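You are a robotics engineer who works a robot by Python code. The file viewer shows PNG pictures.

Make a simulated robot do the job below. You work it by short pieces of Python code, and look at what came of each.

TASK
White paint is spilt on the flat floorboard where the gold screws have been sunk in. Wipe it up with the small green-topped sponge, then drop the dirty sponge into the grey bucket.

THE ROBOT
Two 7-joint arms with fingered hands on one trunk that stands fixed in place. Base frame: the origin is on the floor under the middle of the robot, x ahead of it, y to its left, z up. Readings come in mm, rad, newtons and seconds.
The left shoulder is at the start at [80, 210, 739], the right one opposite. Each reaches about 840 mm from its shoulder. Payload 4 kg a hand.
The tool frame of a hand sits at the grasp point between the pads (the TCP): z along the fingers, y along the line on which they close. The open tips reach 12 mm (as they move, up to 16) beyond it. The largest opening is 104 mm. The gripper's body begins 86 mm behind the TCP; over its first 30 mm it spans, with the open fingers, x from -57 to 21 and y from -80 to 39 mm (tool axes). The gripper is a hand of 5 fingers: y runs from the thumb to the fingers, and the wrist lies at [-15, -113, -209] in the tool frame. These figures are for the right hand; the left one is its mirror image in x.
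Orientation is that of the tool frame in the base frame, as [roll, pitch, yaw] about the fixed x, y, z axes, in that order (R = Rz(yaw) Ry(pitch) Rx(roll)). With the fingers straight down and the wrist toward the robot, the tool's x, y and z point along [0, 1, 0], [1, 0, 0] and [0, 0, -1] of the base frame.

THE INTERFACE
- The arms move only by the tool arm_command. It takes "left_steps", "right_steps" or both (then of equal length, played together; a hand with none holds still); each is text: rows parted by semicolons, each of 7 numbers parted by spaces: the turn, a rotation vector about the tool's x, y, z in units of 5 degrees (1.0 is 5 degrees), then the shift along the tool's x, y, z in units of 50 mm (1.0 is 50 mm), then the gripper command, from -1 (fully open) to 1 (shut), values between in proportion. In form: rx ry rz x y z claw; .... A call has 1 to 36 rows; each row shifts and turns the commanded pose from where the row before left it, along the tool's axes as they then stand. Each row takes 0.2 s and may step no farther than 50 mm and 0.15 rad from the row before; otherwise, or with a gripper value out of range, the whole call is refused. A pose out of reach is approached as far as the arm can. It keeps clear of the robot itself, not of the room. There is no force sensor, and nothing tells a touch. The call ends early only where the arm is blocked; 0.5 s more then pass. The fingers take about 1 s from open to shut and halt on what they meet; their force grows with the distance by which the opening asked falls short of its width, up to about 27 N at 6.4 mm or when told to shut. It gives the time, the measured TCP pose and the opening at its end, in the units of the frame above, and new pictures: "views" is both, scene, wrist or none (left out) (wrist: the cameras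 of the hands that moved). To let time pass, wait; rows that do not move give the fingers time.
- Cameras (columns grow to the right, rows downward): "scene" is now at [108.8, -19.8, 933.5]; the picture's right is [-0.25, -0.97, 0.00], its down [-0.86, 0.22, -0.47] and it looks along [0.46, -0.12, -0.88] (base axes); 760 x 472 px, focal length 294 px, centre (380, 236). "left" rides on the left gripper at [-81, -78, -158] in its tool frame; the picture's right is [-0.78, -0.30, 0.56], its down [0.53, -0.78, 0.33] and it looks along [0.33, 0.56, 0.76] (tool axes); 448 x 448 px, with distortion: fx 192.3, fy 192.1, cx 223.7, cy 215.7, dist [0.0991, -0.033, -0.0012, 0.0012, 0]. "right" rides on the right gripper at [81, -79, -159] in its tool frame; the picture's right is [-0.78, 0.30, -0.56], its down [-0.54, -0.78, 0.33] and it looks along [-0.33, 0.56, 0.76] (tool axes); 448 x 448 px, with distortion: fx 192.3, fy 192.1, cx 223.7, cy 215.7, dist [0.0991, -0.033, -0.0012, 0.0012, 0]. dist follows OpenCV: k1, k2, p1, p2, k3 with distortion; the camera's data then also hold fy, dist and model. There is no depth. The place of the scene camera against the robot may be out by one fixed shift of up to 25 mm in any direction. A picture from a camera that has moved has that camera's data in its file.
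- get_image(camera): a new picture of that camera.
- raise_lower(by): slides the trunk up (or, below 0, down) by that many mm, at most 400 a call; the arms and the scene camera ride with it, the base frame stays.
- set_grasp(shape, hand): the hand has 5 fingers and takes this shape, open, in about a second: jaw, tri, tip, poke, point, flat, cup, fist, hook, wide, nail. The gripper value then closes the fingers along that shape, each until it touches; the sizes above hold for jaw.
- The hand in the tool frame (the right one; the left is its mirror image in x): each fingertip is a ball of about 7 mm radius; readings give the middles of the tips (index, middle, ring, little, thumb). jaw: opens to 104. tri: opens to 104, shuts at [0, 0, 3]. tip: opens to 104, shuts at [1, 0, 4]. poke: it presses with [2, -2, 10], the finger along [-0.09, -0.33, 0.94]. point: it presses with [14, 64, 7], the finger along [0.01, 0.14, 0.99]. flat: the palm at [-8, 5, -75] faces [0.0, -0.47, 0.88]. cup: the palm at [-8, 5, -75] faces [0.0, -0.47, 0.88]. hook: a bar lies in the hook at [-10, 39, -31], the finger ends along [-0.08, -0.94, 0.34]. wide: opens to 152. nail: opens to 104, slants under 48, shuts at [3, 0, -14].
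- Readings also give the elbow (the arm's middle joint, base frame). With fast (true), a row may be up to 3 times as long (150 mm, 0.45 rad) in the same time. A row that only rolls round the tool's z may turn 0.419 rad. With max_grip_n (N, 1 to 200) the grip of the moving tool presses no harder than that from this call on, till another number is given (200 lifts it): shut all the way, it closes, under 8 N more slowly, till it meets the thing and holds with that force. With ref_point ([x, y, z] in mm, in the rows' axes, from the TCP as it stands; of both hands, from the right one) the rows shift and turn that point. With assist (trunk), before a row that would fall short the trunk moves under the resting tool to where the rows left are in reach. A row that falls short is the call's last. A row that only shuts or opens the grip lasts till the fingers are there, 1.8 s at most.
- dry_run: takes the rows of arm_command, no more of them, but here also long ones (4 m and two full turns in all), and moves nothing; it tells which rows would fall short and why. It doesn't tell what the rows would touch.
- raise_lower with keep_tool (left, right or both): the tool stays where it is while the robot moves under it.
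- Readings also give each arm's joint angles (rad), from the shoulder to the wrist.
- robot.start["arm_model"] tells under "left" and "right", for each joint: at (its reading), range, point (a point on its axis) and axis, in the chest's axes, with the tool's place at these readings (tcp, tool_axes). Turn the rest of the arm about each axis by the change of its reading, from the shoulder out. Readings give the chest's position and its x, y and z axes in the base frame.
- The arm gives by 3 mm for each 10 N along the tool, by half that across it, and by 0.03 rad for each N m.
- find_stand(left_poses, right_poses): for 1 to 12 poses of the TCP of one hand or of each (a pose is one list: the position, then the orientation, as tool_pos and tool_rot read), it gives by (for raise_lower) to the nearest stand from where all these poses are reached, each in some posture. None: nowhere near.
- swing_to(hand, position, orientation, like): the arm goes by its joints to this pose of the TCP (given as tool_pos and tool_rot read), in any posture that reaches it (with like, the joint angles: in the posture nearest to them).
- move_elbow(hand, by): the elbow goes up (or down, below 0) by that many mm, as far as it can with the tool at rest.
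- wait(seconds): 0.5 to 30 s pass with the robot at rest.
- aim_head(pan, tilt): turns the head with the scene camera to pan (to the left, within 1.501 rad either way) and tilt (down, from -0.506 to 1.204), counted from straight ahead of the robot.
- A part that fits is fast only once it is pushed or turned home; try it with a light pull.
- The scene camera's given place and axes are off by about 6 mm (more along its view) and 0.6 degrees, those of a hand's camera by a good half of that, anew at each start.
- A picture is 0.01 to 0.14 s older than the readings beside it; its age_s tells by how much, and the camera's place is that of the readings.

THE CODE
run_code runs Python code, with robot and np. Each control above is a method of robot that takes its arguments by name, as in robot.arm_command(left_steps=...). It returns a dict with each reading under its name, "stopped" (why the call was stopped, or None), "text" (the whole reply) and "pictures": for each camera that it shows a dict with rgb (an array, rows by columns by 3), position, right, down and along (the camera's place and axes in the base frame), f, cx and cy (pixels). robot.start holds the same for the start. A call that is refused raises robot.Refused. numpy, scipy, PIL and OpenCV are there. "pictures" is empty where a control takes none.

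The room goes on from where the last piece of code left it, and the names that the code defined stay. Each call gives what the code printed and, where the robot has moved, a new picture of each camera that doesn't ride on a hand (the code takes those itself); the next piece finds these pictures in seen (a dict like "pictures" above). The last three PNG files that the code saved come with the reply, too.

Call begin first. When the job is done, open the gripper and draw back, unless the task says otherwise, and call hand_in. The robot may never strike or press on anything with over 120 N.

Request:
begin()

```text
The code runs in /workdir/runs/start0.
t: 0.0
left_tool_pos: [465.5, 131.6, 547.5]
left_tool_rot: [-3.14, 0.0, 1.571]
left_width: 103.8
left_shape: jaw
left_fingertips: [[-7.1, 57.8, 2.7], [11.1, 58.5, 3.6], [27.7, 60.2, -0.9], [42.7, 57.4, -19.1], [0.3, -59.8, 1.6]]
left_joint angles: [-0.271, 0.613, 0.044, 2.042, -0.178, -2.012, 0.096]
left_elbow: [230.0, 169.1, 482.5]
right_tool_pos: [468.7, -264.0, 538.2]
right_tool_rot: [-3.14, 0.001, 1.572]
right_width: 103.8
right_shape: jaw
right_fingertips: [[5.9, 57.9, 2.4], [-11.0, 58.7, 3.8], [-27.6, 59.1, -0.4], [-43.1, 56.6, -19.4], [-0.6, -58.9, 1.6]]
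right_joint angles: [0.211, 0.592, 0.045, 2.032, 0.141, -1.99, -0.159]
right_elbow: [229.5, -239.6, 479.8]
trunk travel left (down, up): [-114.0, 726.0]
chest position: [1.9, 0.4, 739.5]
chest axes: [[1.0, 0.0002, -0.0024], [-0.0002, 1.0, 0.0004], [0.0024, -0.0004, 1.0]]
head pan, tilt: [-0.248, 1.08]
at 0 s; pictures: scene
```

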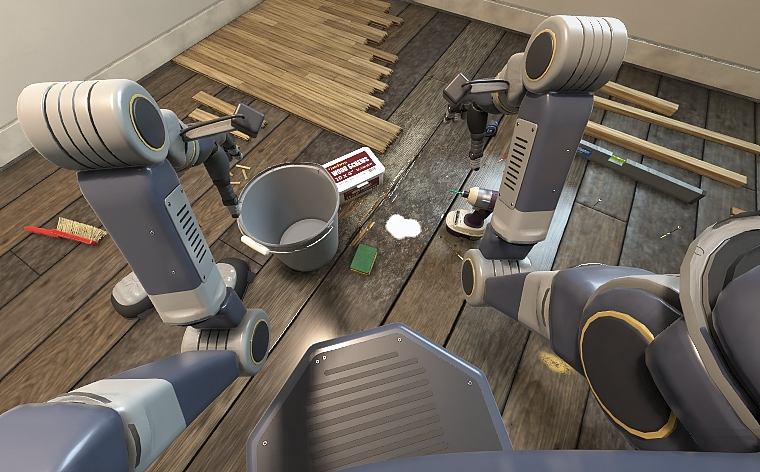

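```python
from PIL import Image
import json
print(robot.start.keys())
print(robot.start['arm_model'])
p=robot.start['pictures']['scene']
print({k:v for k,v in p.items() if k!='rgb'})
Image.fromarray(p['rgb']).crop((230,120,530,300)).resize((1500,900),Image.LANCZOS).save('a.png')
for c in ['left','right']:
    r=robot.get_image(camera=c)
    q=r['pictures'][c]
    print({k:v for k,v in q.items() if k!='rgb'})
    Image.fromarray(q['rgb']).resize((896,896),Image.LANCZOS).save(c+'.png')
```

```text
dict_keys(['stopped', 'text', 't', 'left_tool_pos', 'left_tool_rot', 'left_width', 'left_shape', 'left_fingertips', 'left_joint angles', 'left_elbow', 'right_tool_pos', 'right_tool_rot', 'right_width', 'right_shape', 'right_fingertips', 'right_joint angles', 'right_elbow', 'trunk travel left (down, up)', 'chest position', 'chest axes', 'head pan, tilt', 'pictures', 'arm_model'])
{'left': {'at': [-0.26983, 0.61296, 0.04398, 2.04151, -0.17785, -2.01184, 0.09617], 'range': [[-1.8675, 1.8675], [-1.15192, 2.16421], [-2.56563, 2.56563], [0.03491, 2.56563], [-2.86234, 2.86234], [-2.00713, 2.00713], [-3.00197, 3.00197]], 'point': [[78.1, 210.3, 70.2], [78.3, 210.3, 0.2], [128.3, 196.5, -73.3], [229.2, 167.7, -256.3], [256.1, 163.7, -162.1], [349.7, 146.1, 18.3], [392.0, 146.1, -37.5]], 'axis': [[-0.0024, 0.0004, 1.0], [-0.2666, -0.9638, -0.0002], [-0.5563, 0.1537, 0.8166], [-0.2318, -0.9724, 0.0251], [-0.4588, 0.0865, -0.8843], [-0.0763, -0.9954, -0.0578], [-0.6047, 0.0001, 0.7964]], 'slides': [False, False, False, False, False, False, False], 'tcp': [463.9, 131.0, -190.5], 'tool_axes': [[-0.0002, 1.0, -0.0003], [1.0, 0.0002, 0.0036], [0.0036, -0.0003, -1.0]]}, 'right': {'at': [0.21206, 0.59184, 0.04573, 2.03156, 0.14155, -1.98933, -0.15848], 'range': [[-1.8675, 1.8675], [-1.15192, 2.16421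], [-2.56563, 2.56563], [0.03491, 2.56563], [-2.86234, 2.86234], [-2.00713, 2.00713], [-3.00197, 3.00197]], 'point': [[78.1, -209.7, 70.4], [78.3, -209.7, 0.4], [127.5, -220.3, -74.2], [226.5, -240.6, -259.4], [254.9, -250.4, -166.1], [351.4, -279.7, 11.3], [393.7, -279.7, -44.4]], 'axis': [[0.0024, -0.0004, -1.0], [-0.2104, -0.9776, -0.0001], [0.5474, -0.1177, -0.8286], [-0.2472, -0.9686, -0.0257], [0.4728, -0.1437, 0.8694], [-0.1254, -0.9875, -0.095], [0.6048, -0.0002, -0.7964]], 'slides': [False, False, False, False, False, False, False], 'tcp': [465.6, -264.7, -197.5], 'tool_axes': [[-0.0003, 1.0, -0.0004], [1.0, 0.0003, 0.0038], [0.0038, -0.0004, -1.0]]}}
{'position': array([108.8, -19.8, 933.5]), 'right': array([-2.451e-01, -9.695e-01,  2.000e-04]), 'down': array([-0.856 ,  0.2163, -0.4695]), 'along': array([ 0.4552, -0.1153, -0.8829]), 'f': 293.5, 'cx': 380.0, 'cy': 236.0, 'age_s': 0.034}
{'position': array([388.4,  48.4, 703.7]), 'right': array([-0.2953, -0.7768, -0.5562]), 'down': array([-0.7782,  0.5333, -0.3316]), 'along': array([ 0.5542,  0.3349, -0.762 ]), 'f': 192.3, 'cx': 223.7, 'cy': 215.7, 'fy': 192.1, 'dist': array([ 0.0991, -0.033 , -0.0012,  0.0012,  0.    ]), 'model': 'radial', 'age_s': 0.038}
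{'position': array([ 390.4, -184.4,  697.7]), 'right': array([ 0.2979, -0.7763,  0.5555]), 'down': array([-0.7767, -0.5354, -0.3316]), 'along': array([ 0.5549, -0.3326, -0.7625]), 'f': 192.3, 'cx': 223.7, 'cy': 215.7, 'fy': 192.1, 'dist': array([ 0.0991, -0.033 , -0.0012,  0.0012,  0.    ]), 'model': 'radial', 'age_s': 0.028}
at 0 s; pictures: a.png, left.png, right.png
```

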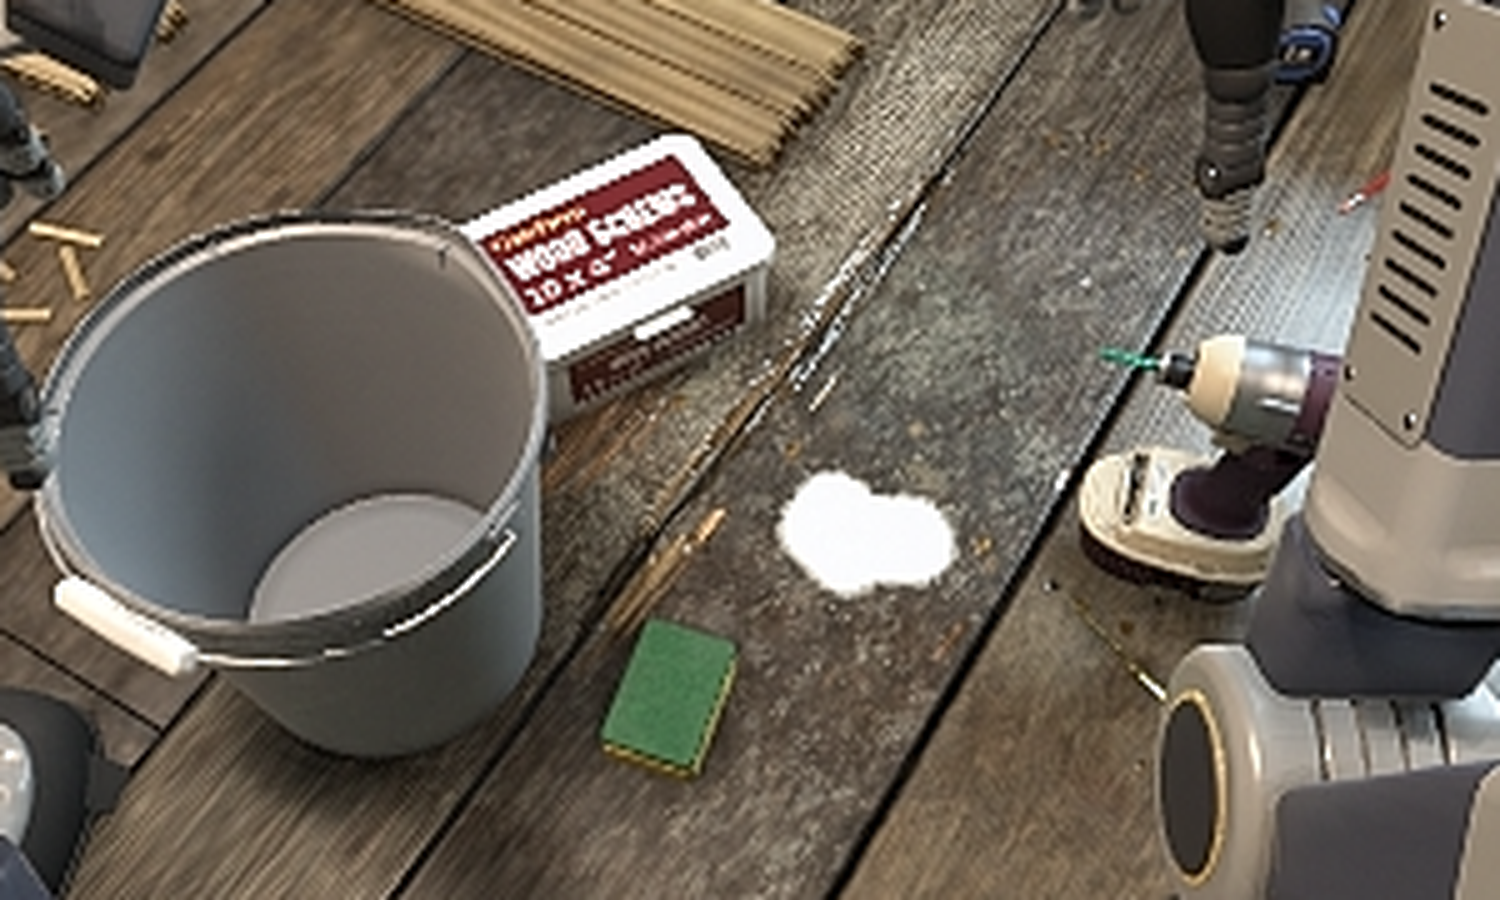

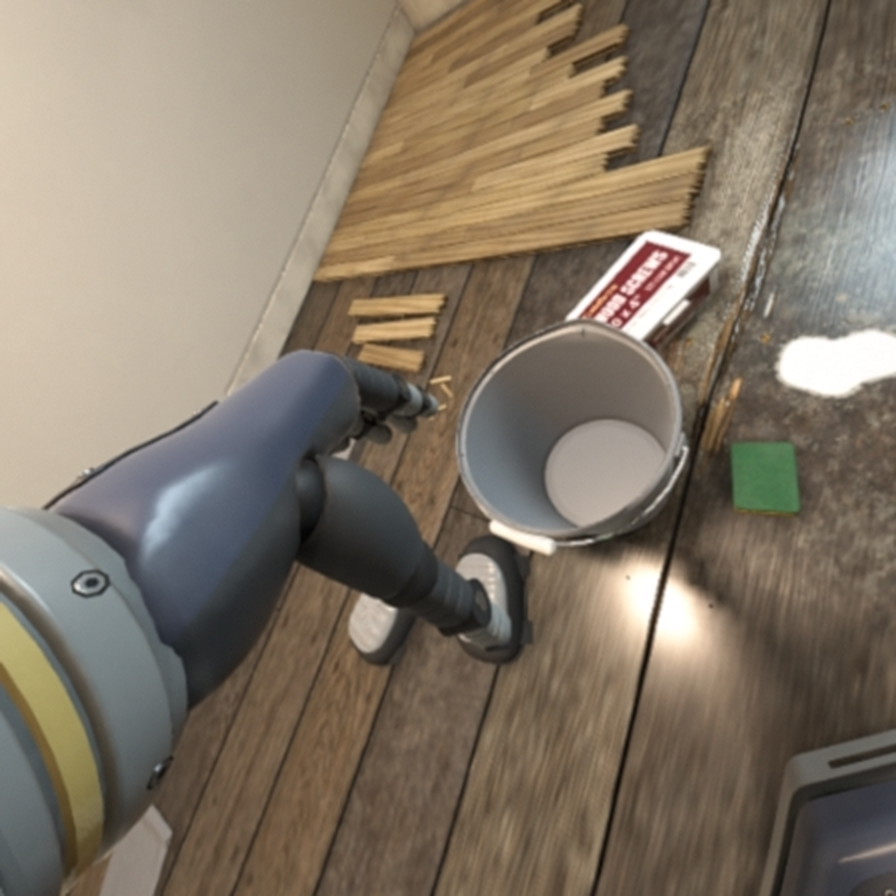

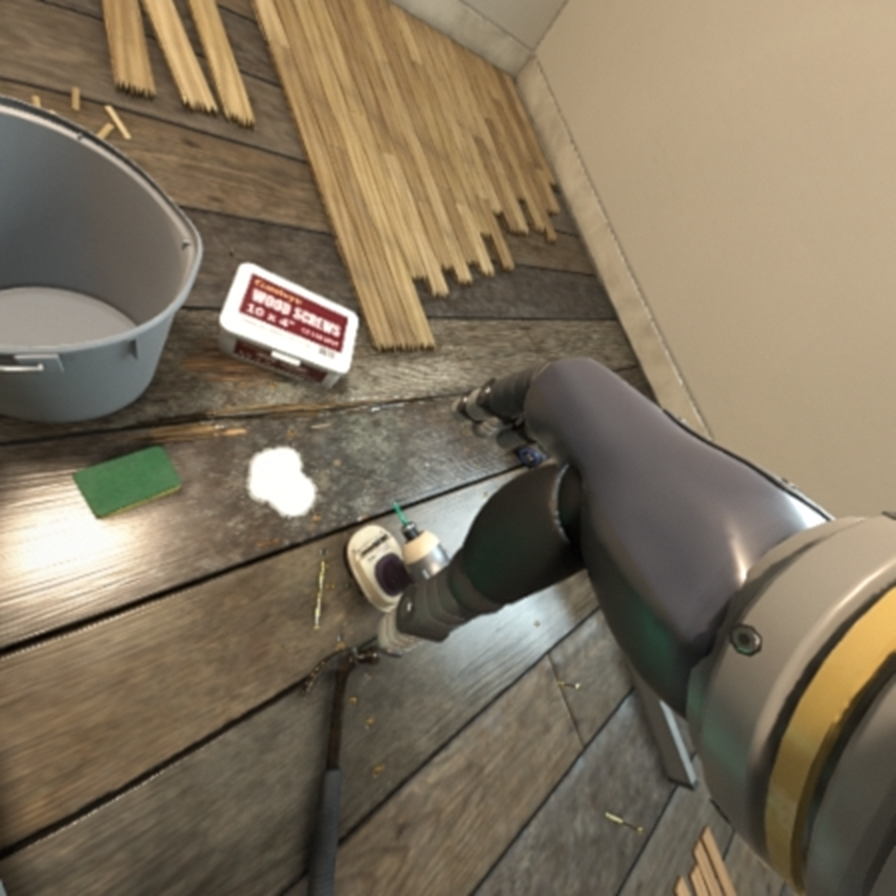

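```python
import cv2
from scipy.spatial.transform import Rotation as Rot
np.set_printoptions(precision=1,suppress=True,linewidth=150)
def ray(p,u,v):
    if 'dist' in p and p['dist'] is not None:
        K=np.array([[p['f'],0,p['cx']],[0,p.get('fy',p['f']),p['cy']],[0,0,1]])
        x,y=cv2.undistortPointsIter(np.array([[[u,v]]],float),K,np.array(p['dist'],float),None,None,(3,50,1e-9))[0,0]
    else:
        x,y=(u-p['cx'])/p['f'],(v-p['cy'])/p['f']
    d=p['along']+x*p['right']+y*p['down']
    return np.array(p['position'],float),d/np.linalg.norm(d)
def onz(p,u,v,z=0):
    o,d=ray(p,u,v); return o+d*(z-o[2])/d[2]
def tri(*obs):
    A=np.zeros((3,3));b=np.zeros(3);rs=[]
    for p,u,v in obs:
        o,d=ray(p,u,v);M=np.eye(3)-np.outer(d,d);A+=M;b+=M@o;rs.append((o,M))
    x=np.linalg.solve(A,b)
    return x,np.array([np.linalg.norm(M@(x-o)) for o,M in rs])
def proj(p,X):
    X=np.atleast_2d(np.array(X,float))-p['position']
    c=np.stack([X@p['right'],X@p['down'],X@p['along']],1)
    x,y=c[:,0]/c[:,2],c[:,1]/c[:,2]
    if 'dist' in p and p['dist'] is not None:
        k1,k2,p1,p2,k3=p['dist'];r2=x*x+y*y;k=1+k1*r2+k2*r2**2+k3*r2**3
        x,y=x*k+2*p1*x*y+p2*(r2+2*x*x),y*k+p1*(r2+2*y*y)+2*p2*x*y
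    return np.stack([p['f']*x+p['cx'],p.get('fy',p['f'])*y+p['cy']],1)
S0=robot.start['pictures']['scene']
L0=robot.get_image(camera='left')['pictures']['left']
R0=robot.get_image(camera='right')['pictures']['right']
def s(u,v): return (S0,230+u/5-.5,120+v/5-.5)
def l(u,v): return (L0,u/2-.5,v/2-.5)
def r_(u,v): return (R0,u/2-.5,v/2-.5)
for n,o in dict(
 sp_fl=[s(650,619),l(731,443),r_(161,446)],
 sp_fr=[s(738,643),l(794,443),r_(181,484)],
 sp_nr=[s(695,765),l(799,512),r_(98,516)],
 sp_nl=[s(601,738),l(734,510),r_(74,474)],
 bit=[s(1103,354),r_(396,502)],
 box1=[s(680,135),l(650,231),r_(358,318)],
 box2=[s(775,245),l(720,252),r_(345,372)],
 ).items():
    print(n,tri(*o), tri(*o[1:]) if len(o)>2 else '')
for n,o in dict(spill_s=s(865,535),spill_r=r_(281,481),spill_l=l(840,362),bb_s=s(370,580),bb_l=l(607,473),drill=s(1180,520),drill_r=r_(375,565)).items():
    print(n,onz(*o))
```

```text
sp_fl (array([575.3, -65.2,  15.6]), array([3.8, 6.3, 2.5])) (array([573.2, -66.3,  29.1]), array([3.8, 3.8]))
sp_fr (array([ 537.2, -118.3,   25.7]), array([3.3, 5.5, 2.4])) (array([ 536. , -117.9,   38.3]), array([3.4, 3.4]))
sp_nr (array([461.8, -69. ,  16.7]), array([3.7, 4.9, 2.7])) (array([461.8, -69. ,  32.9]), array([2.2, 2.2]))
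sp_nl (array([496.1, -13.6,  11.1]), array([2.2, 3. , 0.9])) (array([495.5, -14.9,  19.9]), array([1.3, 1.3]))
bit (array([ 610.6, -377.6,  167.8]), array([2.1, 2.1])) 
box1 (array([ 951.5, -178.4,   78.9]), array([4.5, 4.9, 4.2])) (array([ 951.2, -180.5,   79.8]), array([3.9, 3.9]))
box2 (array([ 821.7, -215.8,   84.3]), array([2.4, 6.3, 4.6])) (array([ 820.3, -214.4,   87.9]), array([5.4, 5.4]))
spill_s [ 608.1 -231.3    0. ]
spill_r [ 611.8 -229.2    0. ]
spill_l [ 619.3 -234.5    0. ]
bb_s [659.6 125.2   0. ]
bb_l [631.8 100.5   0. ]
drill [ 563.5 -460.1    0. ]
drill_r [ 556.9 -446.8    0. ]
at 0 s; pictures: none, as the robot has not moved
```

```python
def topview(p,x0,x1,y0,y1,z=0,res=0.5):
    # image: up = +x, left = +y
    xs=np.arange(x1,x0,-res);ys=np.arange(y1,y0,-res)
    X,Y=np.meshgrid(xs,ys,indexing='ij')
    uv=proj(p,np.stack([X.ravel(),Y.ravel(),np.full(X.size,z)],1)).astype(np.float32)
    im=cv2.remap(np.ascontiguousarray(p['rgb']),uv[:,0].reshape(X.shape),uv[:,1].reshape(X.shape),cv2.INTER_CUBIC)
    return im
def grid(im,x0,x1,y0,y1,res=0.5,step=50):
    im=im.copy()
    for x in range(int(np.ceil(x0/step)*step),int(x1),step):
        v=int((x1-x)/res);cv2.line(im,(0,v),(12,v),(255,255,0),1);cv2.putText(im,str(x),(14,v+4),0,0.45,(255,255,0),1)
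        for y in range(int(np.ceil(y0/step)*step),int(y1),step):
            u=int((y1-y)/res);cv2.drawMarker(im,(u,v),(255,0,0),0,7,1)
    for y in range(int(np.ceil(y0/step)*step),int(y1),step):
        u=int((y1-y)/res);cv2.putText(im,str(y),(u-18,14),0,0.45,(255,255,0),1)
    return im
B=(400,800,-480,20)
ims=[grid(topview(p,*B,res=0.7),*B,res=0.7) for p in (S0,R0)]
Image.fromarray(np.hstack(ims)).save('a.png')
from scipy.optimize import least_squares
rim=[s(42,500),s(55,385),s(130,290),s(250,222),s(380,212),s(545,370),s(525,480),s(400,600),s(250,635),s(120,605),
 l(459,440),l(490,368),l(545,330),l(640,345),l(683,415),l(655,495),l(580,540),l(490,515),
 r_(0,97),r_(80,128),r_(150,180),r_(180,305),r_(120,340),r_(30,353)]
def f(q): return [np.linalg.norm(onz(*o,z=q[2])[:2]-q[:2])-q[3] for o in rim]
q=least_squares(f,[600,100,250,130]);print(q.x,q.fun)
print('spout',tri(s(465,225),l(585,320),r_(202,250)))
print('handle',tri(s(60,590),l(492,527)),tri(s(190,660),l(555,547)))
```

```text
[631.7 110.6 252.9 141.7] [ 2.5 -1.2 -4.   0.5  2.7 -3.  -2.   0.5  2.   5.1 -3.   2.4  8.2 -1.1  0.5  0.6  1.3 -3.8 -1.6 -1.  -2.1  0.2 -1.7 -1.9]
spout (array([741.4,   0.5, 246.7]), array([2.6, 4.3, 6.6]))
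handle (array([567.6, 255.7, 214.7]), array([3., 3.])) (array([506.2, 187.3, 217. ]), array([4.1, 4.1]))
at 0 s; pictures: a.png
```

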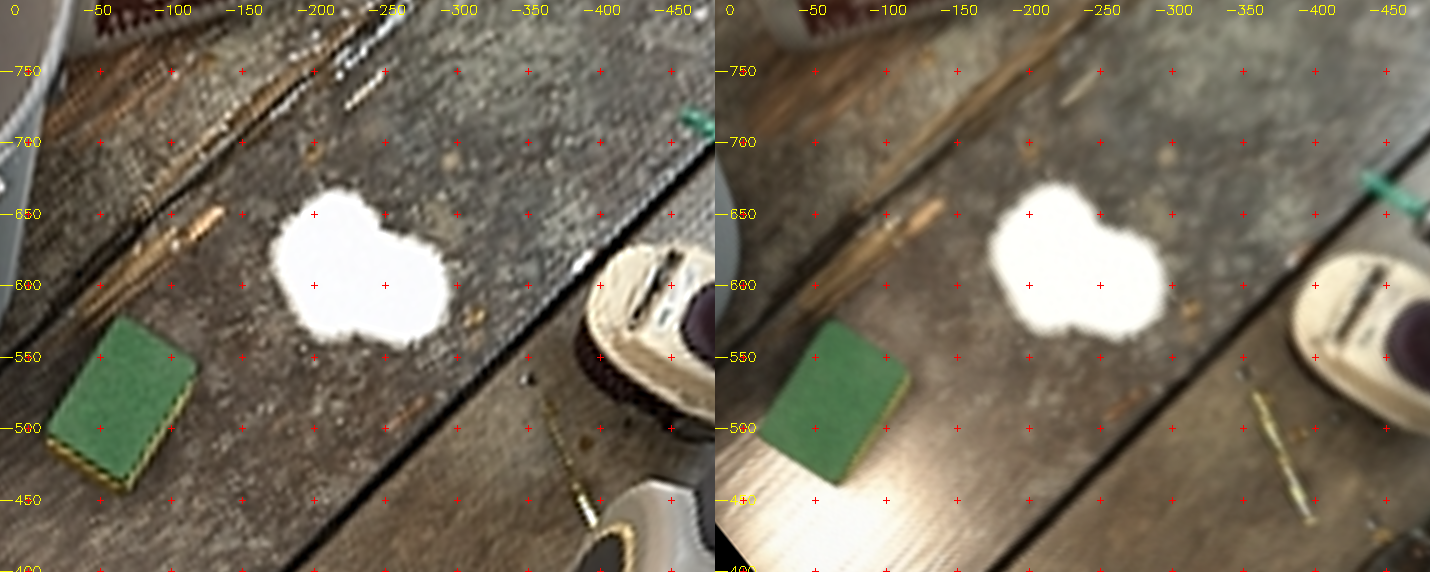

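```python
def Rm(rpy): return Rot.from_euler('xyz',rpy).as_matrix()
def rpy(R): return [float(a) for a in Rot.from_matrix(R).as_euler('xyz')]
RD=np.array([[0,1,0],[1,0,0],[0,0,-1.]]).T
def Ry(yaw,tilt=0,side=0):
    # yaw about base z (deg); tilt>0: fingers lean toward tool +y (about tool x); side: about tool y
    return Rot.from_euler('z',yaw,degrees=True).as_matrix()@RD@Rot.from_euler('x',-tilt,degrees=True).as_matrix()@Rot.from_euler('y',side,degrees=True).as_matrix()
print(Ry(0,10))
for pos,yaw,t in [((517,-67,20),55,0),((517,-67,20),-33,0),((600,-230,15),0,0),((630,-230,15),0,0),((640,-230,15),0,0),((650,-230,15),0,0),((660,-230,15),0,0),((660,-230,15),0,8),((670,-230,15),0,8),((640,-230,15),20,0),((640,-230,15),-20,0),((630,100,300),45,0)]:
    try:
        r=robot.find_stand(right_poses=[list(pos)+rpy(Ry(yaw,t))])
        print(pos,yaw,t,r['text'])
    except Exception as e: print(e)
```

```text
[[ 0.   1.   0.2]
 [ 1.   0.   0. ]
 [ 0.   0.2 -1. ]]
(517, -67, 20) 55 0 by: -100.0
(517, -67, 20) -33 0 by: -100.0
(600, -230, 15) 0 0 by: None
(630, -230, 15) 0 0 by: None
(640, -230, 15) 0 0 by: None
(650, -230, 15) 0 0 by: None
(660, -230, 15) 0 0 by: None
(660, -230, 15) 0 8 by: None
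(670, -230, 15) 0 8 by: None
(640, -230, 15) 20 0 by: None
(640, -230, 15) -20 0 by: None
(630, 100, 300) 45 0 by: -100.0
at 0 s; pictures: scene
```

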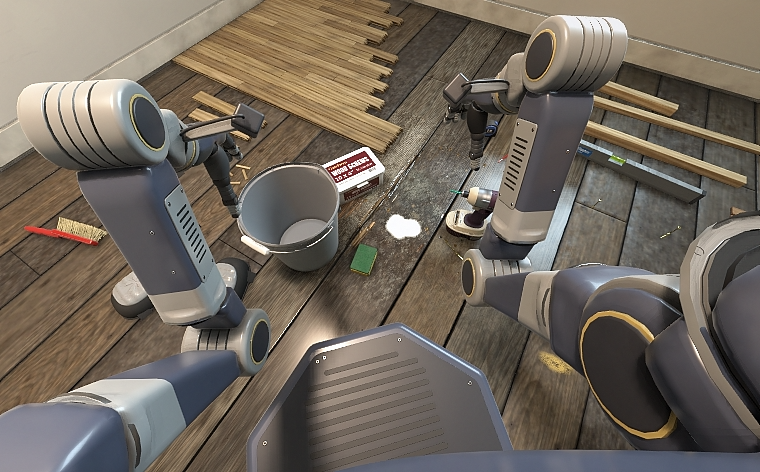

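```python
r=robot.raise_lower(by=-114);print(r['text'])
st=r
def pose(r,h='right'): return np.array(r[h+'_tool_pos'],float),Rm(r[h+'_tool_rot'])
def rows_to(p0,R0,p1,R1,g,step=40,astep=0.12,n=None):
    rv=Rot.from_matrix(R0.T@R1).as_rotvec()
    d=np.array(p1,float)-p0
    if n is None: n=max(1,int(np.ceil(max(np.linalg.norm(d)/step,np.linalg.norm(rv)/astep))))
    out=[];R=R0.copy()
    for i in range(n):
        sh=R.T@(d/n)
        out.append(list(np.degrees(rv/n)/5)+list(sh/50)+[g])
        R=R@Rot.from_rotvec(rv/n).as_matrix()
    return out
def txt(rows): return '; '.join(' '.join('%.5f'%v for v in row) for row in rows)
p0,Rr=pose(st)
for pos,yaw,t in [((517,-67,20),55,0),((600,-230,15),0,0),((630,-230,15),0,0),((645,-230,15),0,0),((660,-230,15),0,0),((660,-230,15),0,8)]:
    r=robot.dry_run(right_steps=txt(rows_to(p0,Rr,pos,Ry(yaw,t),-1)))
    print(pos,yaw,t,r['text'])
```

```text
t: 1.9
left_tool_pos: [466.4, 130.1, 433.0]
left_tool_rot: [-3.14, -0.002, 1.571]
left_width: 103.8
left_shape: jaw
left_fingertips: [[-7.1, 57.8, 2.7], [11.1, 58.5, 3.6], [27.7, 60.2, -0.9], [42.7, 57.4, -19.1], [0.3, -59.8, 1.6]]
left_joint angles: [-0.271, 0.614, 0.044, 2.04, -0.18, -2.012, 0.098]
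left_elbow: [231.5, 166.5, 366.5]
right_tool_pos: [467.9, -266.1, 425.8]
right_tool_rot: [-3.14, -0.001, 1.572]
right_width: 103.8
right_shape: jaw
right_fingertips: [[5.9, 57.9, 2.4], [-11.0, 58.7, 3.8], [-27.6, 59.1, -0.4], [-43.1, 56.6, -19.4], [-0.6, -58.9, 1.6]]
right_joint angles: [0.215, 0.593, 0.044, 2.03, 0.143, -1.99, -0.157]
right_elbow: [227.7, -239.9, 365.3]
trunk travel left (down, up): [0.0, 840.0]
chest position: [1.0, -0.8, 625.0]
chest axes: [[1.0, 0.0, -0.0023], [0.0, 1.0, 0.0004], [0.0023, -0.0004, 1.0]]
head pan, tilt: [-0.248, 1.08]
(517, -67, 20) 55 0 every row is in reach
right fingertips at the last pose, as now bent (base frame): [[546.0, -15.0, 17.0], [560.0, -24.0, 16.0], [574.0, -34.0, 20.0], [585.0, -44.0, 39.0], [483.0, -115.0, 18.0]]
(600, -230, 15) 0 0 every row is in reach
right fingertips at the last pose, as now bent (base frame): [[658.0, -224.0, 12.0], [659.0, -241.0, 11.0], [659.0, -258.0, 16.0], [657.0, -273.0, 35.0], [541.0, -230.0, 13.0]]
(630, -230, 15) 0 0 every row is in reach
right fingertips at the last pose, as now bent (base frame): [[688.0, -223.0, 12.0], [689.0, -240.0, 11.0], [689.0, -257.0, 15.0], [687.0, -272.0, 34.0], [571.0, -229.0, 13.0]]
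(645, -230, 15) 0 0 right hand would fall short: row 12 (row 12: joint 4 at its end (1 is at the shoulder); short by 6.0 mm and 0.0 rad; no clear posture reaches the last pose from here; with assist the robot looks for a place from which the rows are in reach)
right fingertips at the last pose, as now bent (base frame): [[704.0, -223.0, 12.0], [705.0, -240.0, 11.0], [705.0, -257.0, 15.0], [703.0, -272.0, 34.0], [587.0, -229.0, 13.0]]
(660, -230, 15) 0 0 right hand would fall short: row 12 (row 12: joint 4 at its end (1 is at the shoulder); short by 18.0 mm and 0.0 rad; no clear posture reaches the last pose from here; with assist the robot looks for a place from which the rows are in reach)
right fingertips at the last pose, as now bent (base frame): [[718.0, -223.0, 12.0], [719.0, -240.0, 11.0], [719.0, -257.0, 15.0], [717.0, -272.0, 34.0], [601.0, -229.0, 13.0]]
(660, -230, 15) 0 8 right hand would fall short: row 12 (row 12: joint 4 at its end (1 is at the shoulder); short by 9.0 mm and 0.0 rad; no clear posture reaches the last pose from here; with assist the robot looks for a place from which the rows are in reach)
right fingertips at the last pose, as now bent (base frame): [[718.0, -224.0, 20.0], [719.0, -241.0, 19.0], [719.0, -258.0, 23.0], [714.0, -273.0, 42.0], [602.0, -229.0, 5.0]]
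at 2 s; pictures: scene
```

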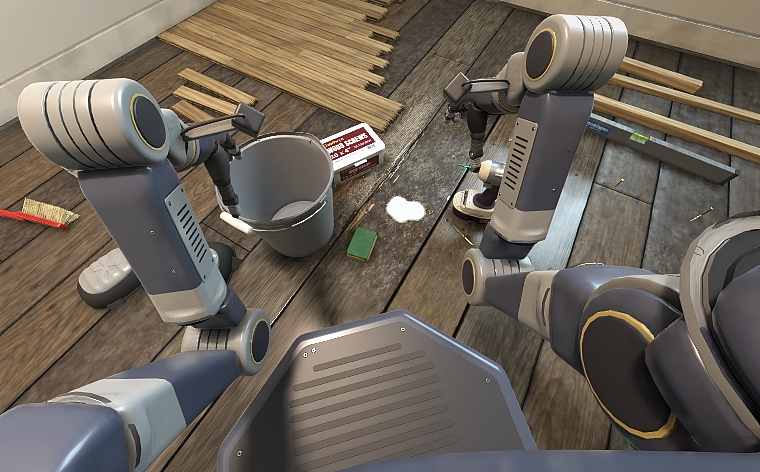

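```python
S1=seen['scene']
print('base vertex',tri((S0,398,323),(S1,403,313)))
for o in [s(400,757),s(300,735),s(490,720),s(540,630),r_(60,421),r_(120,407),r_(150,380)]:
    P=onz(*o);print(P,np.linalg.norm(P[:2]-[632,111]))
cmd=dict(p=pose(st)[0],R=Ry(0),g=-1)
def show(r,h='right'):
    print('t',r['t'],'stopped',r['stopped'],'pos',np.array(r[h+'_tool_pos']),'rot',np.degrees(r[h+'_tool_rot']),'w',r[h+'_width'],'j',r[h+'_joint angles'],'chest',r['chest position'])
def go(wps,g=None,step=35,astep=0.1,views='none',extra=0,resync=False,**kw):
    global st
    if resync: cmd['p'],cmd['R']=pose(st)
    g=cmd['g'] if g is None else g
    rows=[];p,R=cmd['p'],cmd['R']
    for (p1,R1) in wps:
        R1=R if R1 is None else R1
        rows+=rows_to(p,R,p1,R1,g,step,astep);p,R=np.array(p1,float),R1
    rows+=[[0]*6+[g]]*extra
    assert len(rows)<=36,len(rows)
    if views!='none': kw['views']=views
    st=robot.arm_command(right_steps=txt(rows),**kw)
    cmd.update(p=p,R=R,g=g);show(st)
    print('err',pose(st)[0]-p,np.degrees(Rot.from_matrix(R.T@pose(st)[1]).as_rotvec()))
    if st['stopped']: print(st['text']); cmd['p'],cmd['R']=pose(st)
    return st
def pic(c='right',name=None,sc=2):
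    q=robot.get_image(camera=c)['pictures'][c]
    im=Image.fromarray(q['rgb']);im.resize((im.width*sc,im.height*sc),Image.LANCZOS).save((name or c)+'.png');return q
go([((480,-160,330),Ry(56)),((480,-130,160),Ry(56))],resync=True)
R1=pic('right');L1=pic('left')
```

```text
base vertex (array([ 242.4, -102. ,  191.4]), array([2.6, 2.6]))
[518.8 122.7   0. ] 113.83191567939318
[551.5 186.7   0. ] 110.54277183426356
[530.6  59.1   0. ] 113.88362564144919
[590.   13.6   0. ] 106.1052004061678
[549.1  45.    0. ] 105.97731062466818
[601.1  10.1   0. ] 105.56211395238064
[658.    9.2   0. ] 105.05758090704244
t 5.6 stopped None pos [ 481.9 -131.5  159.8] rot [-180.     0.   145.9] w 103.6 j [0.126, 0.241, -0.077, 1.398, 0.579, -1.309, -1.084] chest [0.9, -0.6, 624.9]
err [ 1.9 -1.5 -0.2] [0.  0.  0.1]
at 6 s; pictures: scene, right.png, left.png
```

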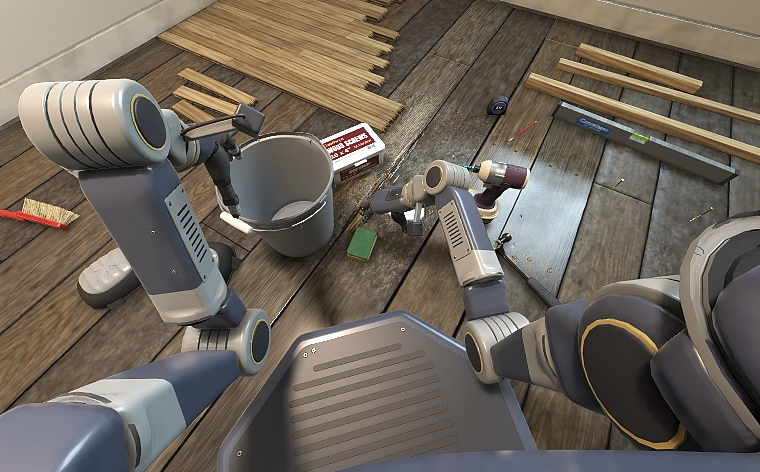

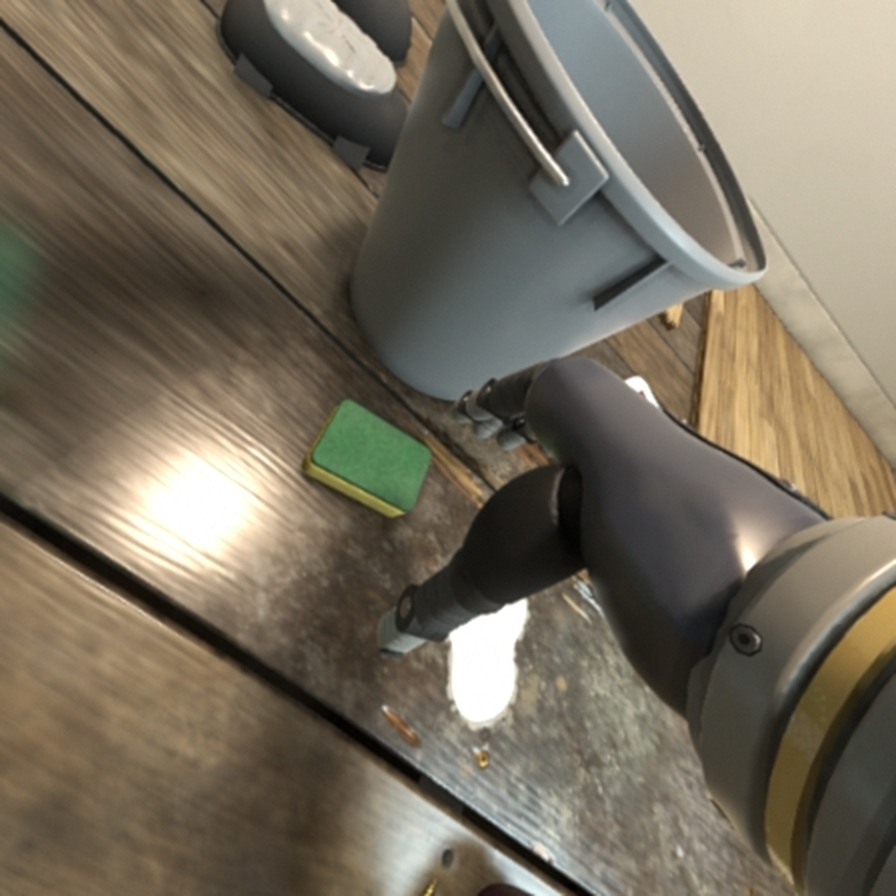

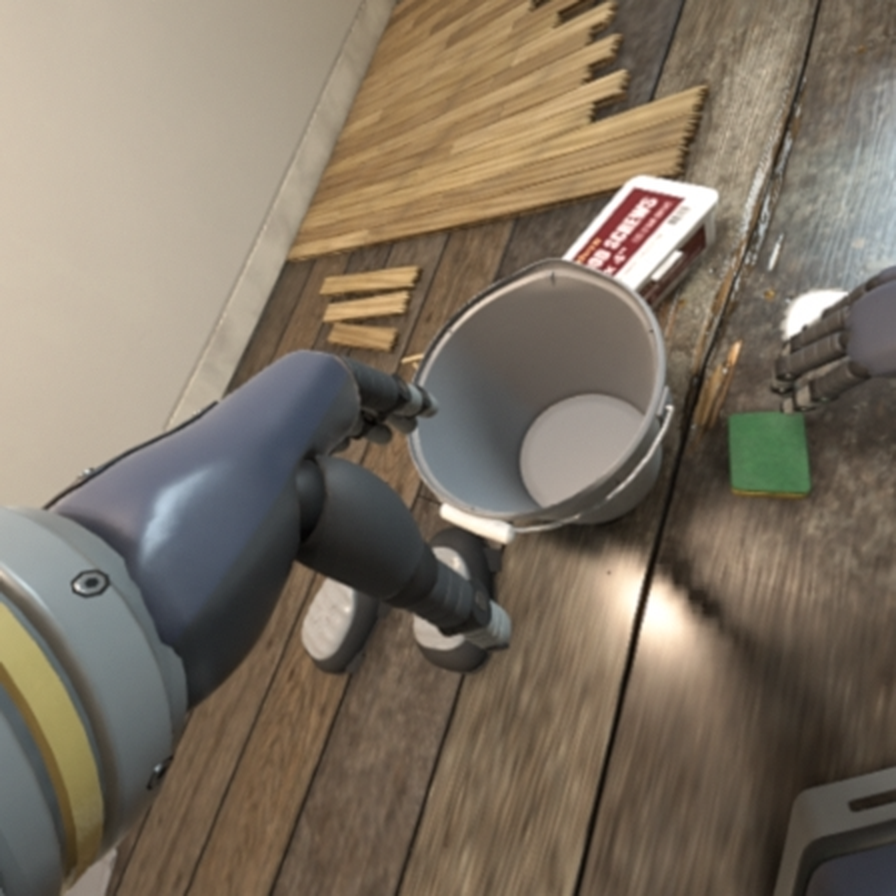

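```python
def crop(p,box,sc,name):
    im=Image.fromarray(p['rgb']).crop(box);im.resize((im.width*sc,im.height*sc),Image.BICUBIC).save(name)
crop(R1,(140,190,230,270),12,'a.png')
crop(L1,(350,190,420,260),12,'b.png')
crop(R1,(170,280,310,420),7,'c.png')
```

```text
at 6 s; pictures: a.png, b.png, c.png
```

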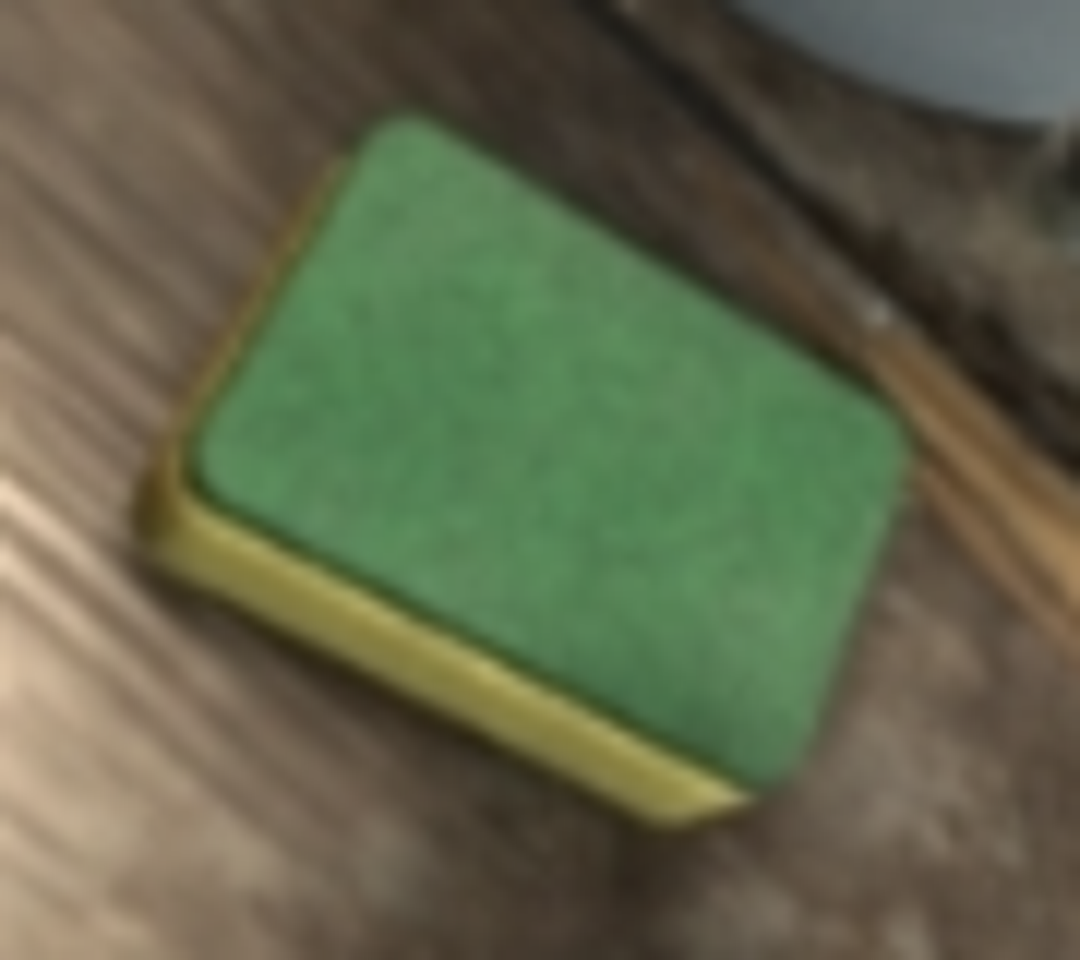

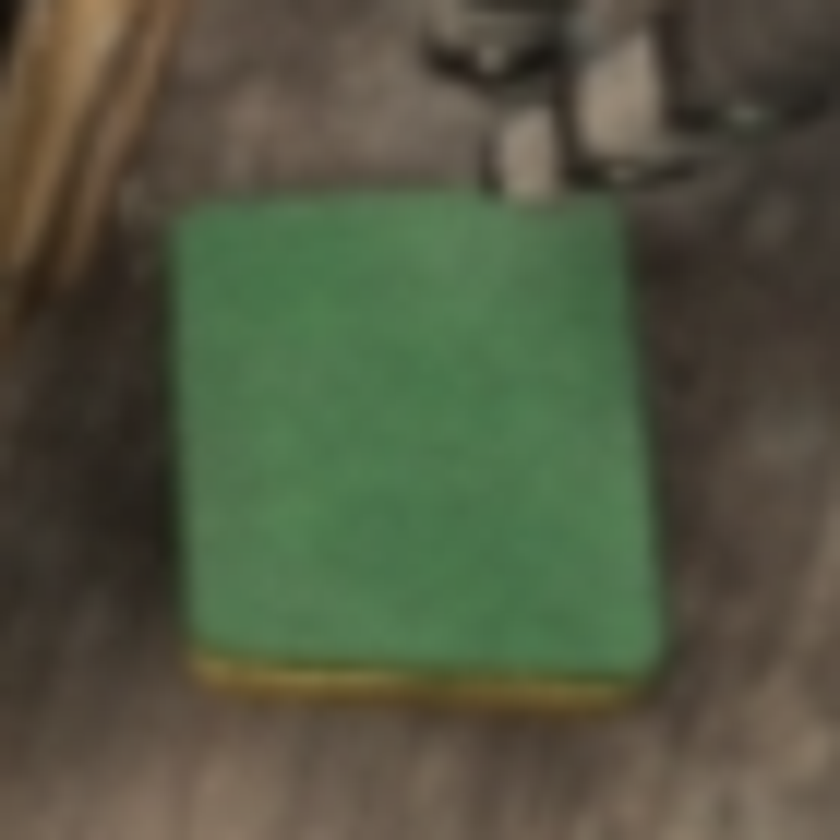

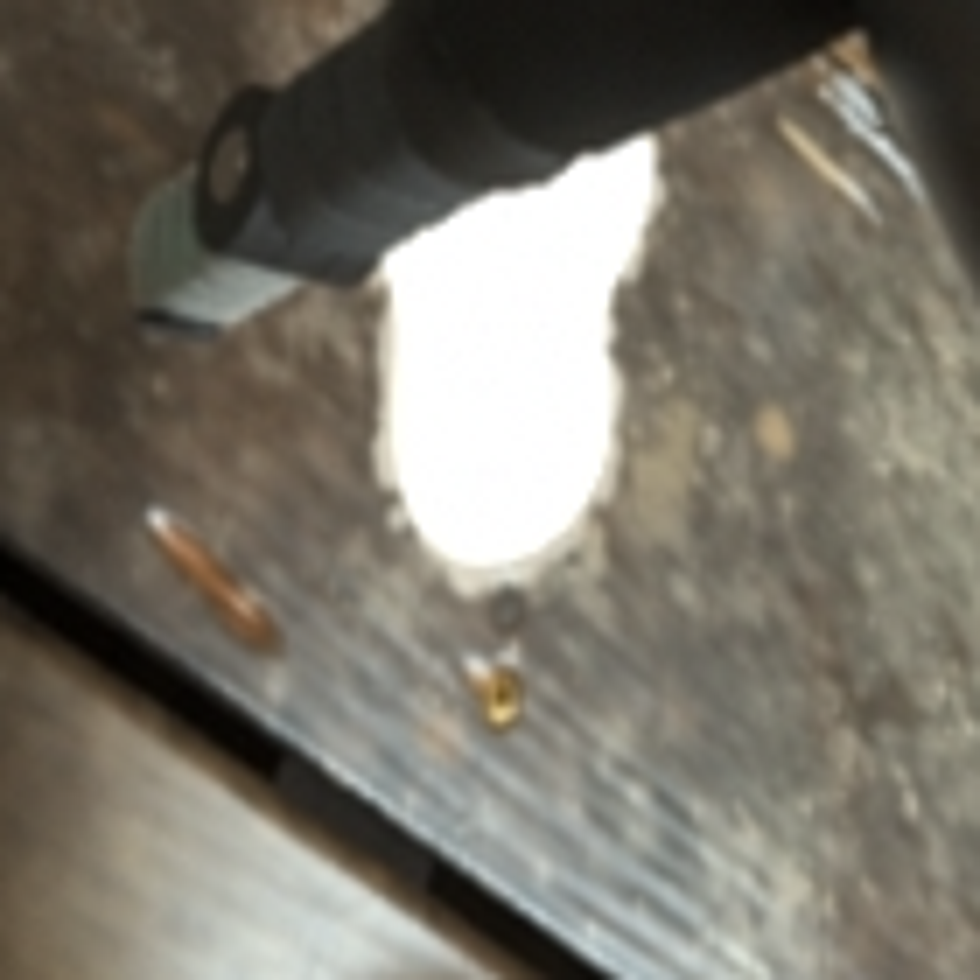

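```python
def ra(u,v): return (R1,140+u/12-.5,190+v/12-.5)
def la(u,v): return (L1,350+u/12-.5,190+v/12-.5)
C=dict(nl=[ra(390,95),la(188,655)],fl=[ra(925,425),la(170,200)],fr=[ra(785,800),la(620,185)],nr=[ra(180,475),la(672,678)])
for k,o in C.items(): print(k,tri(*o))
for z in (22,26,30,34):
    P=np.array([onz(*o[0],z=z) for o in C.values()])
    print(z,P[:,:2].ravel(),'c',P.mean(0),'len',[round(np.linalg.norm(P[i]-P[(i+1)%4]),1) for i in range(4)],'yaw',np.degrees(np.arctan2(*((P[1]+P[2]-P[0]-P[3])[[1,0]]))))
print('bottom',onz(*ra(122,558)),onz(*ra(680,850)))
print('screw',tri((R1,170+500/7-.5,280+700/7-.5),(R0,315.5/2,519/2)),onz(R1,170+500/7-.5,280+700/7-.5))
```

```text
nl (array([496.7, -14.2,  24.5]), array([2.7, 2.7]))
fl (array([578.5, -65.7,  23.3]), array([2.3, 2.3]))
fr (array([ 542.9, -120.9,   21.2]), array([1.8, 1.8]))
nr (array([461.7, -69.8,  25.3]), array([2.2, 2.2]))
22 [ 495.1  -12.3  577.1  -64.3  540.7 -120.   460.5  -68.3] c [518.3 -66.2  22. ] len [np.float64(97.1), np.float64(66.5), np.float64(95.5), np.float64(65.8)] yaw -32.60256506305815
26 [ 493.4  -14.2  574.3  -65.5  538.4 -120.5  459.3  -69.4] c [516.3 -67.4  26. ] len [np.float64(95.8), np.float64(65.6), np.float64(94.2), np.float64(64.9)] yaw -32.60256506305815
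30 [ 491.7  -16.1  571.5  -66.6  536.1 -120.9  458.1  -70.5] c [514.3 -68.5  30. ] len [np.float64(94.5), np.float64(64.7), np.float64(92.9), np.float64(64.0)] yaw -32.602565063058144
34 [ 490.   -17.9  568.7  -67.8  533.8 -121.3  456.9  -71.6] c [512.3 -69.7  34. ] len [np.float64(93.2), np.float64(63.8), np.float64(91.6), np.float64(63.1)] yaw -32.60256506305814
bottom [458.7 -73.5   0. ] [ 534.4 -122.9    0. ]
screw (array([ 578.5, -312.4,    7.9]), array([0.2, 0.2])) [ 583.9 -316.4    0. ]
at 6 s; pictures: none, as the robot has not moved
```

```python
cmd['p']=cmd['p']+np.array([1.9,-1.5,-0.2])
for g in (-0.25,-0.72):
    go([(cmd['p'],None)],g=g,extra=3);print(st['right_fingertips'])
```

```text
t 7.2 stopped None pos [ 482.  -131.4  159.9] rot [-180.     0.   145.9] w 63.9 j [0.126, 0.241, -0.077, 1.398, 0.579, -1.309, -1.082] chest [0.9, -0.6, 624.9]
err [0.1 0.1 0.1] [0.  0.  0.1]
[[6.1, 38.9, 3.3], [-11.6, 39.6, 4.6], [-26.5, 40.8, 0.1], [-42.4, 41.1, -11.7], [0.5, -39.8, 2.7]]
t 8.6 stopped None pos [ 482.  -131.4  159.9] rot [-180.     0.   145.9] w 89.6 j [0.126, 0.241, -0.077, 1.398, 0.579, -1.309, -1.082] chest [0.9, -0.6, 624.9]
err [0.1 0.1 0.1] [0.  0.  0.1]
[[5.9, 50.8, 3.7], [-10.8, 52.6, 3.3], [-27.0, 52.4, 0.7], [-42.4, 50.1, -16.2], [-0.3, -52.1, 2.3]]
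at 9 s; pictures: scene
```

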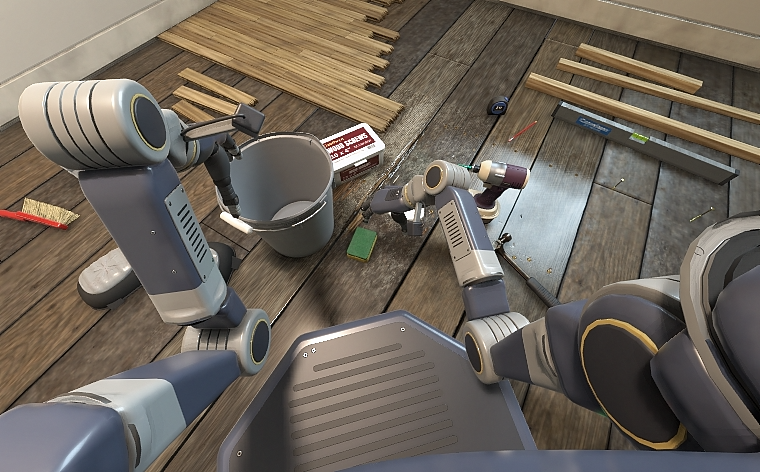

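```python
RG=Ry(57.4)
go([((490,-115,65),RG),((512.5,-67,55),RG)],step=25,extra=1)
R2=pic('right');L2=pic('left')
```

```text
t 10.4 stopped None pos [511.4 -64.9  54.7] rot [-179.7    0.1  147.4] w 89.6 j [-0.037, 0.386, -0.131, 0.869, 0.67, -0.901, -1.168] chest [1.0, -0.5, 624.9]
err [-1.1  2.1 -0.3] [ 0.3 -0.1 -0. ]
at 10 s; pictures: scene, right.png, left.png
```

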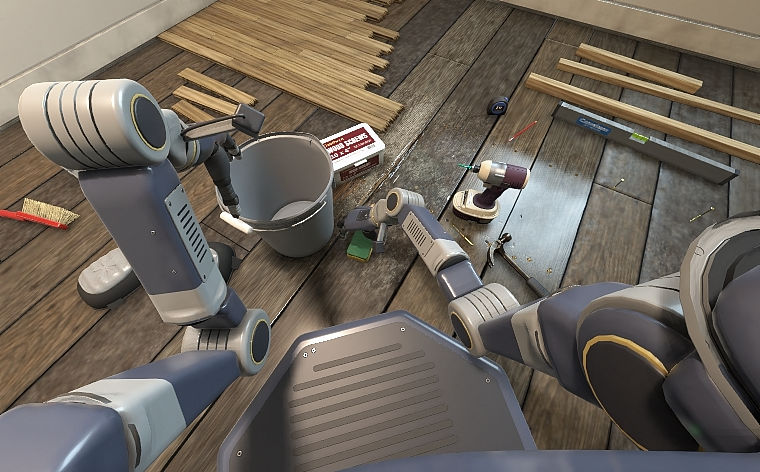

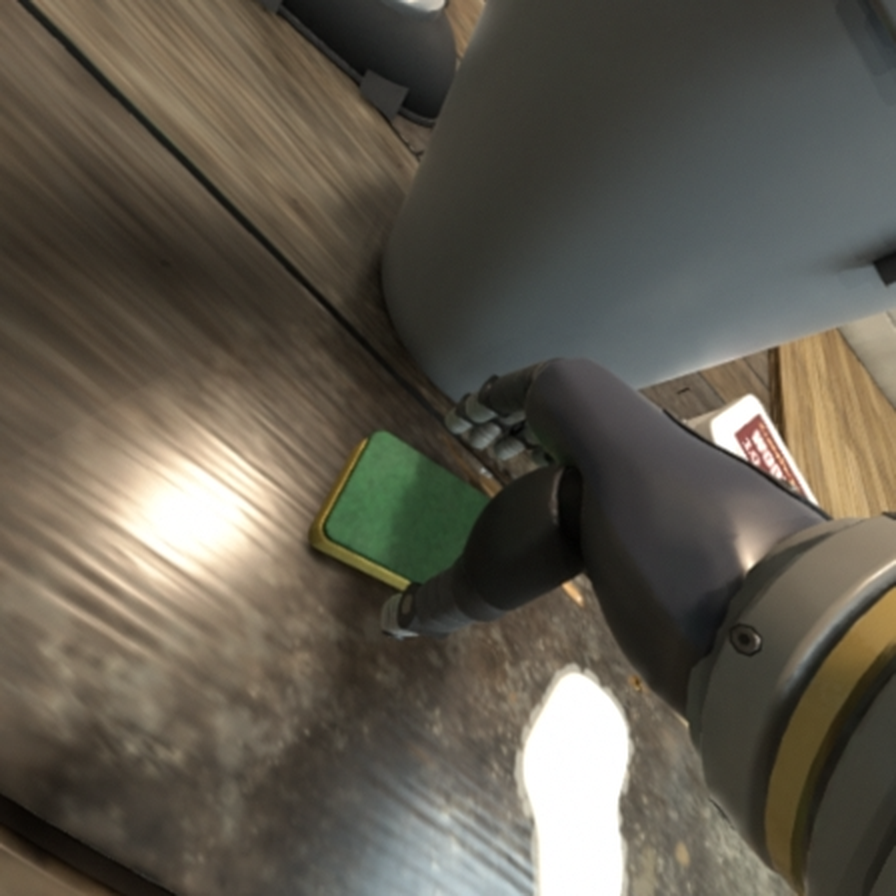

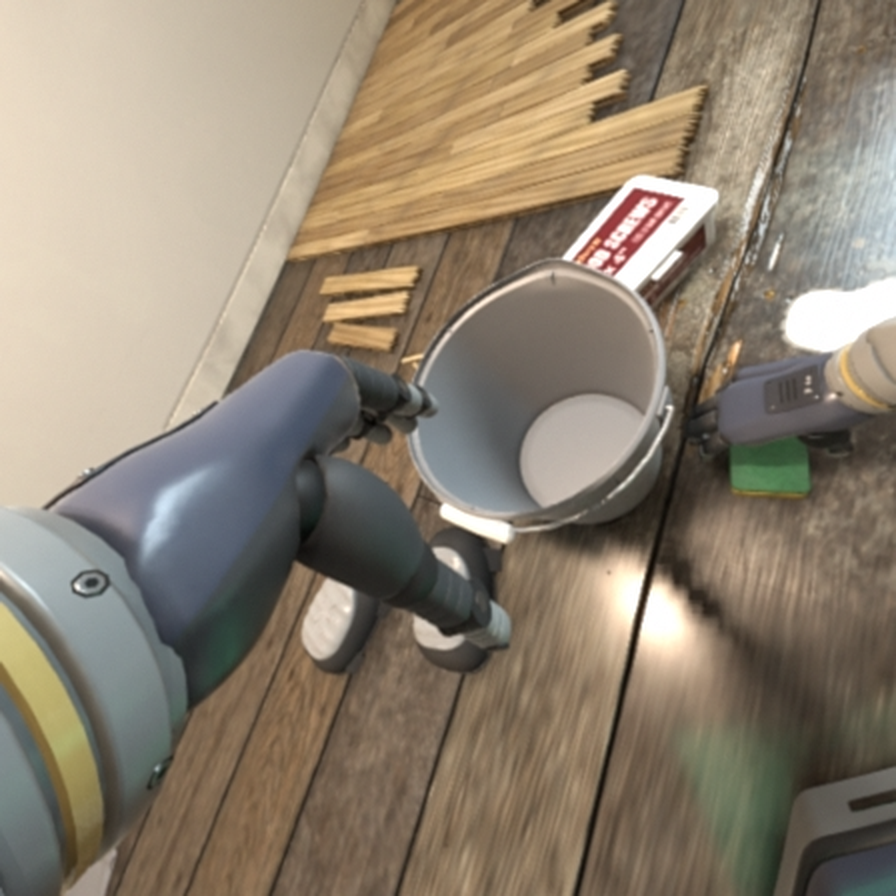

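```python
print(tri(ra(390,95),(R2,378.5/2-.5,426/2-.5)),tri(ra(180,475),(R2,320/2-.5,534/2-.5)))
print(onz(R2,378.5/2-.5,426/2-.5,28),onz(R2,320/2-.5,534/2-.5,28),onz(R2,306/2-.5,544/2-.5,0))
go([((514,-69.5,20),RG)],step=10,extra=1)
R3=pic('right');L3=pic('left')
```

```text
(array([488.2, -20. ,  39.7]), array([0.7, 0.7])) (array([459.6, -69.2,  25.5]), array([0.1, 0.1]))
[494.6 -14.9  28. ] [459.  -69.5  28. ] [460.4 -70.9   0. ]
t 12.5 stopped None pos [512.2 -66.   18.8] rot [-179.8    0.1  147.4] w 89.6 j [-0.051, 0.436, -0.117, 0.677, 0.752, -0.794, -1.292] chest [1.0, -0.5, 624.9]
err [-1.8  3.5 -1.2] [ 0.2 -0.1 -0. ]
at 12 s; pictures: scene, right.png, left.png
```

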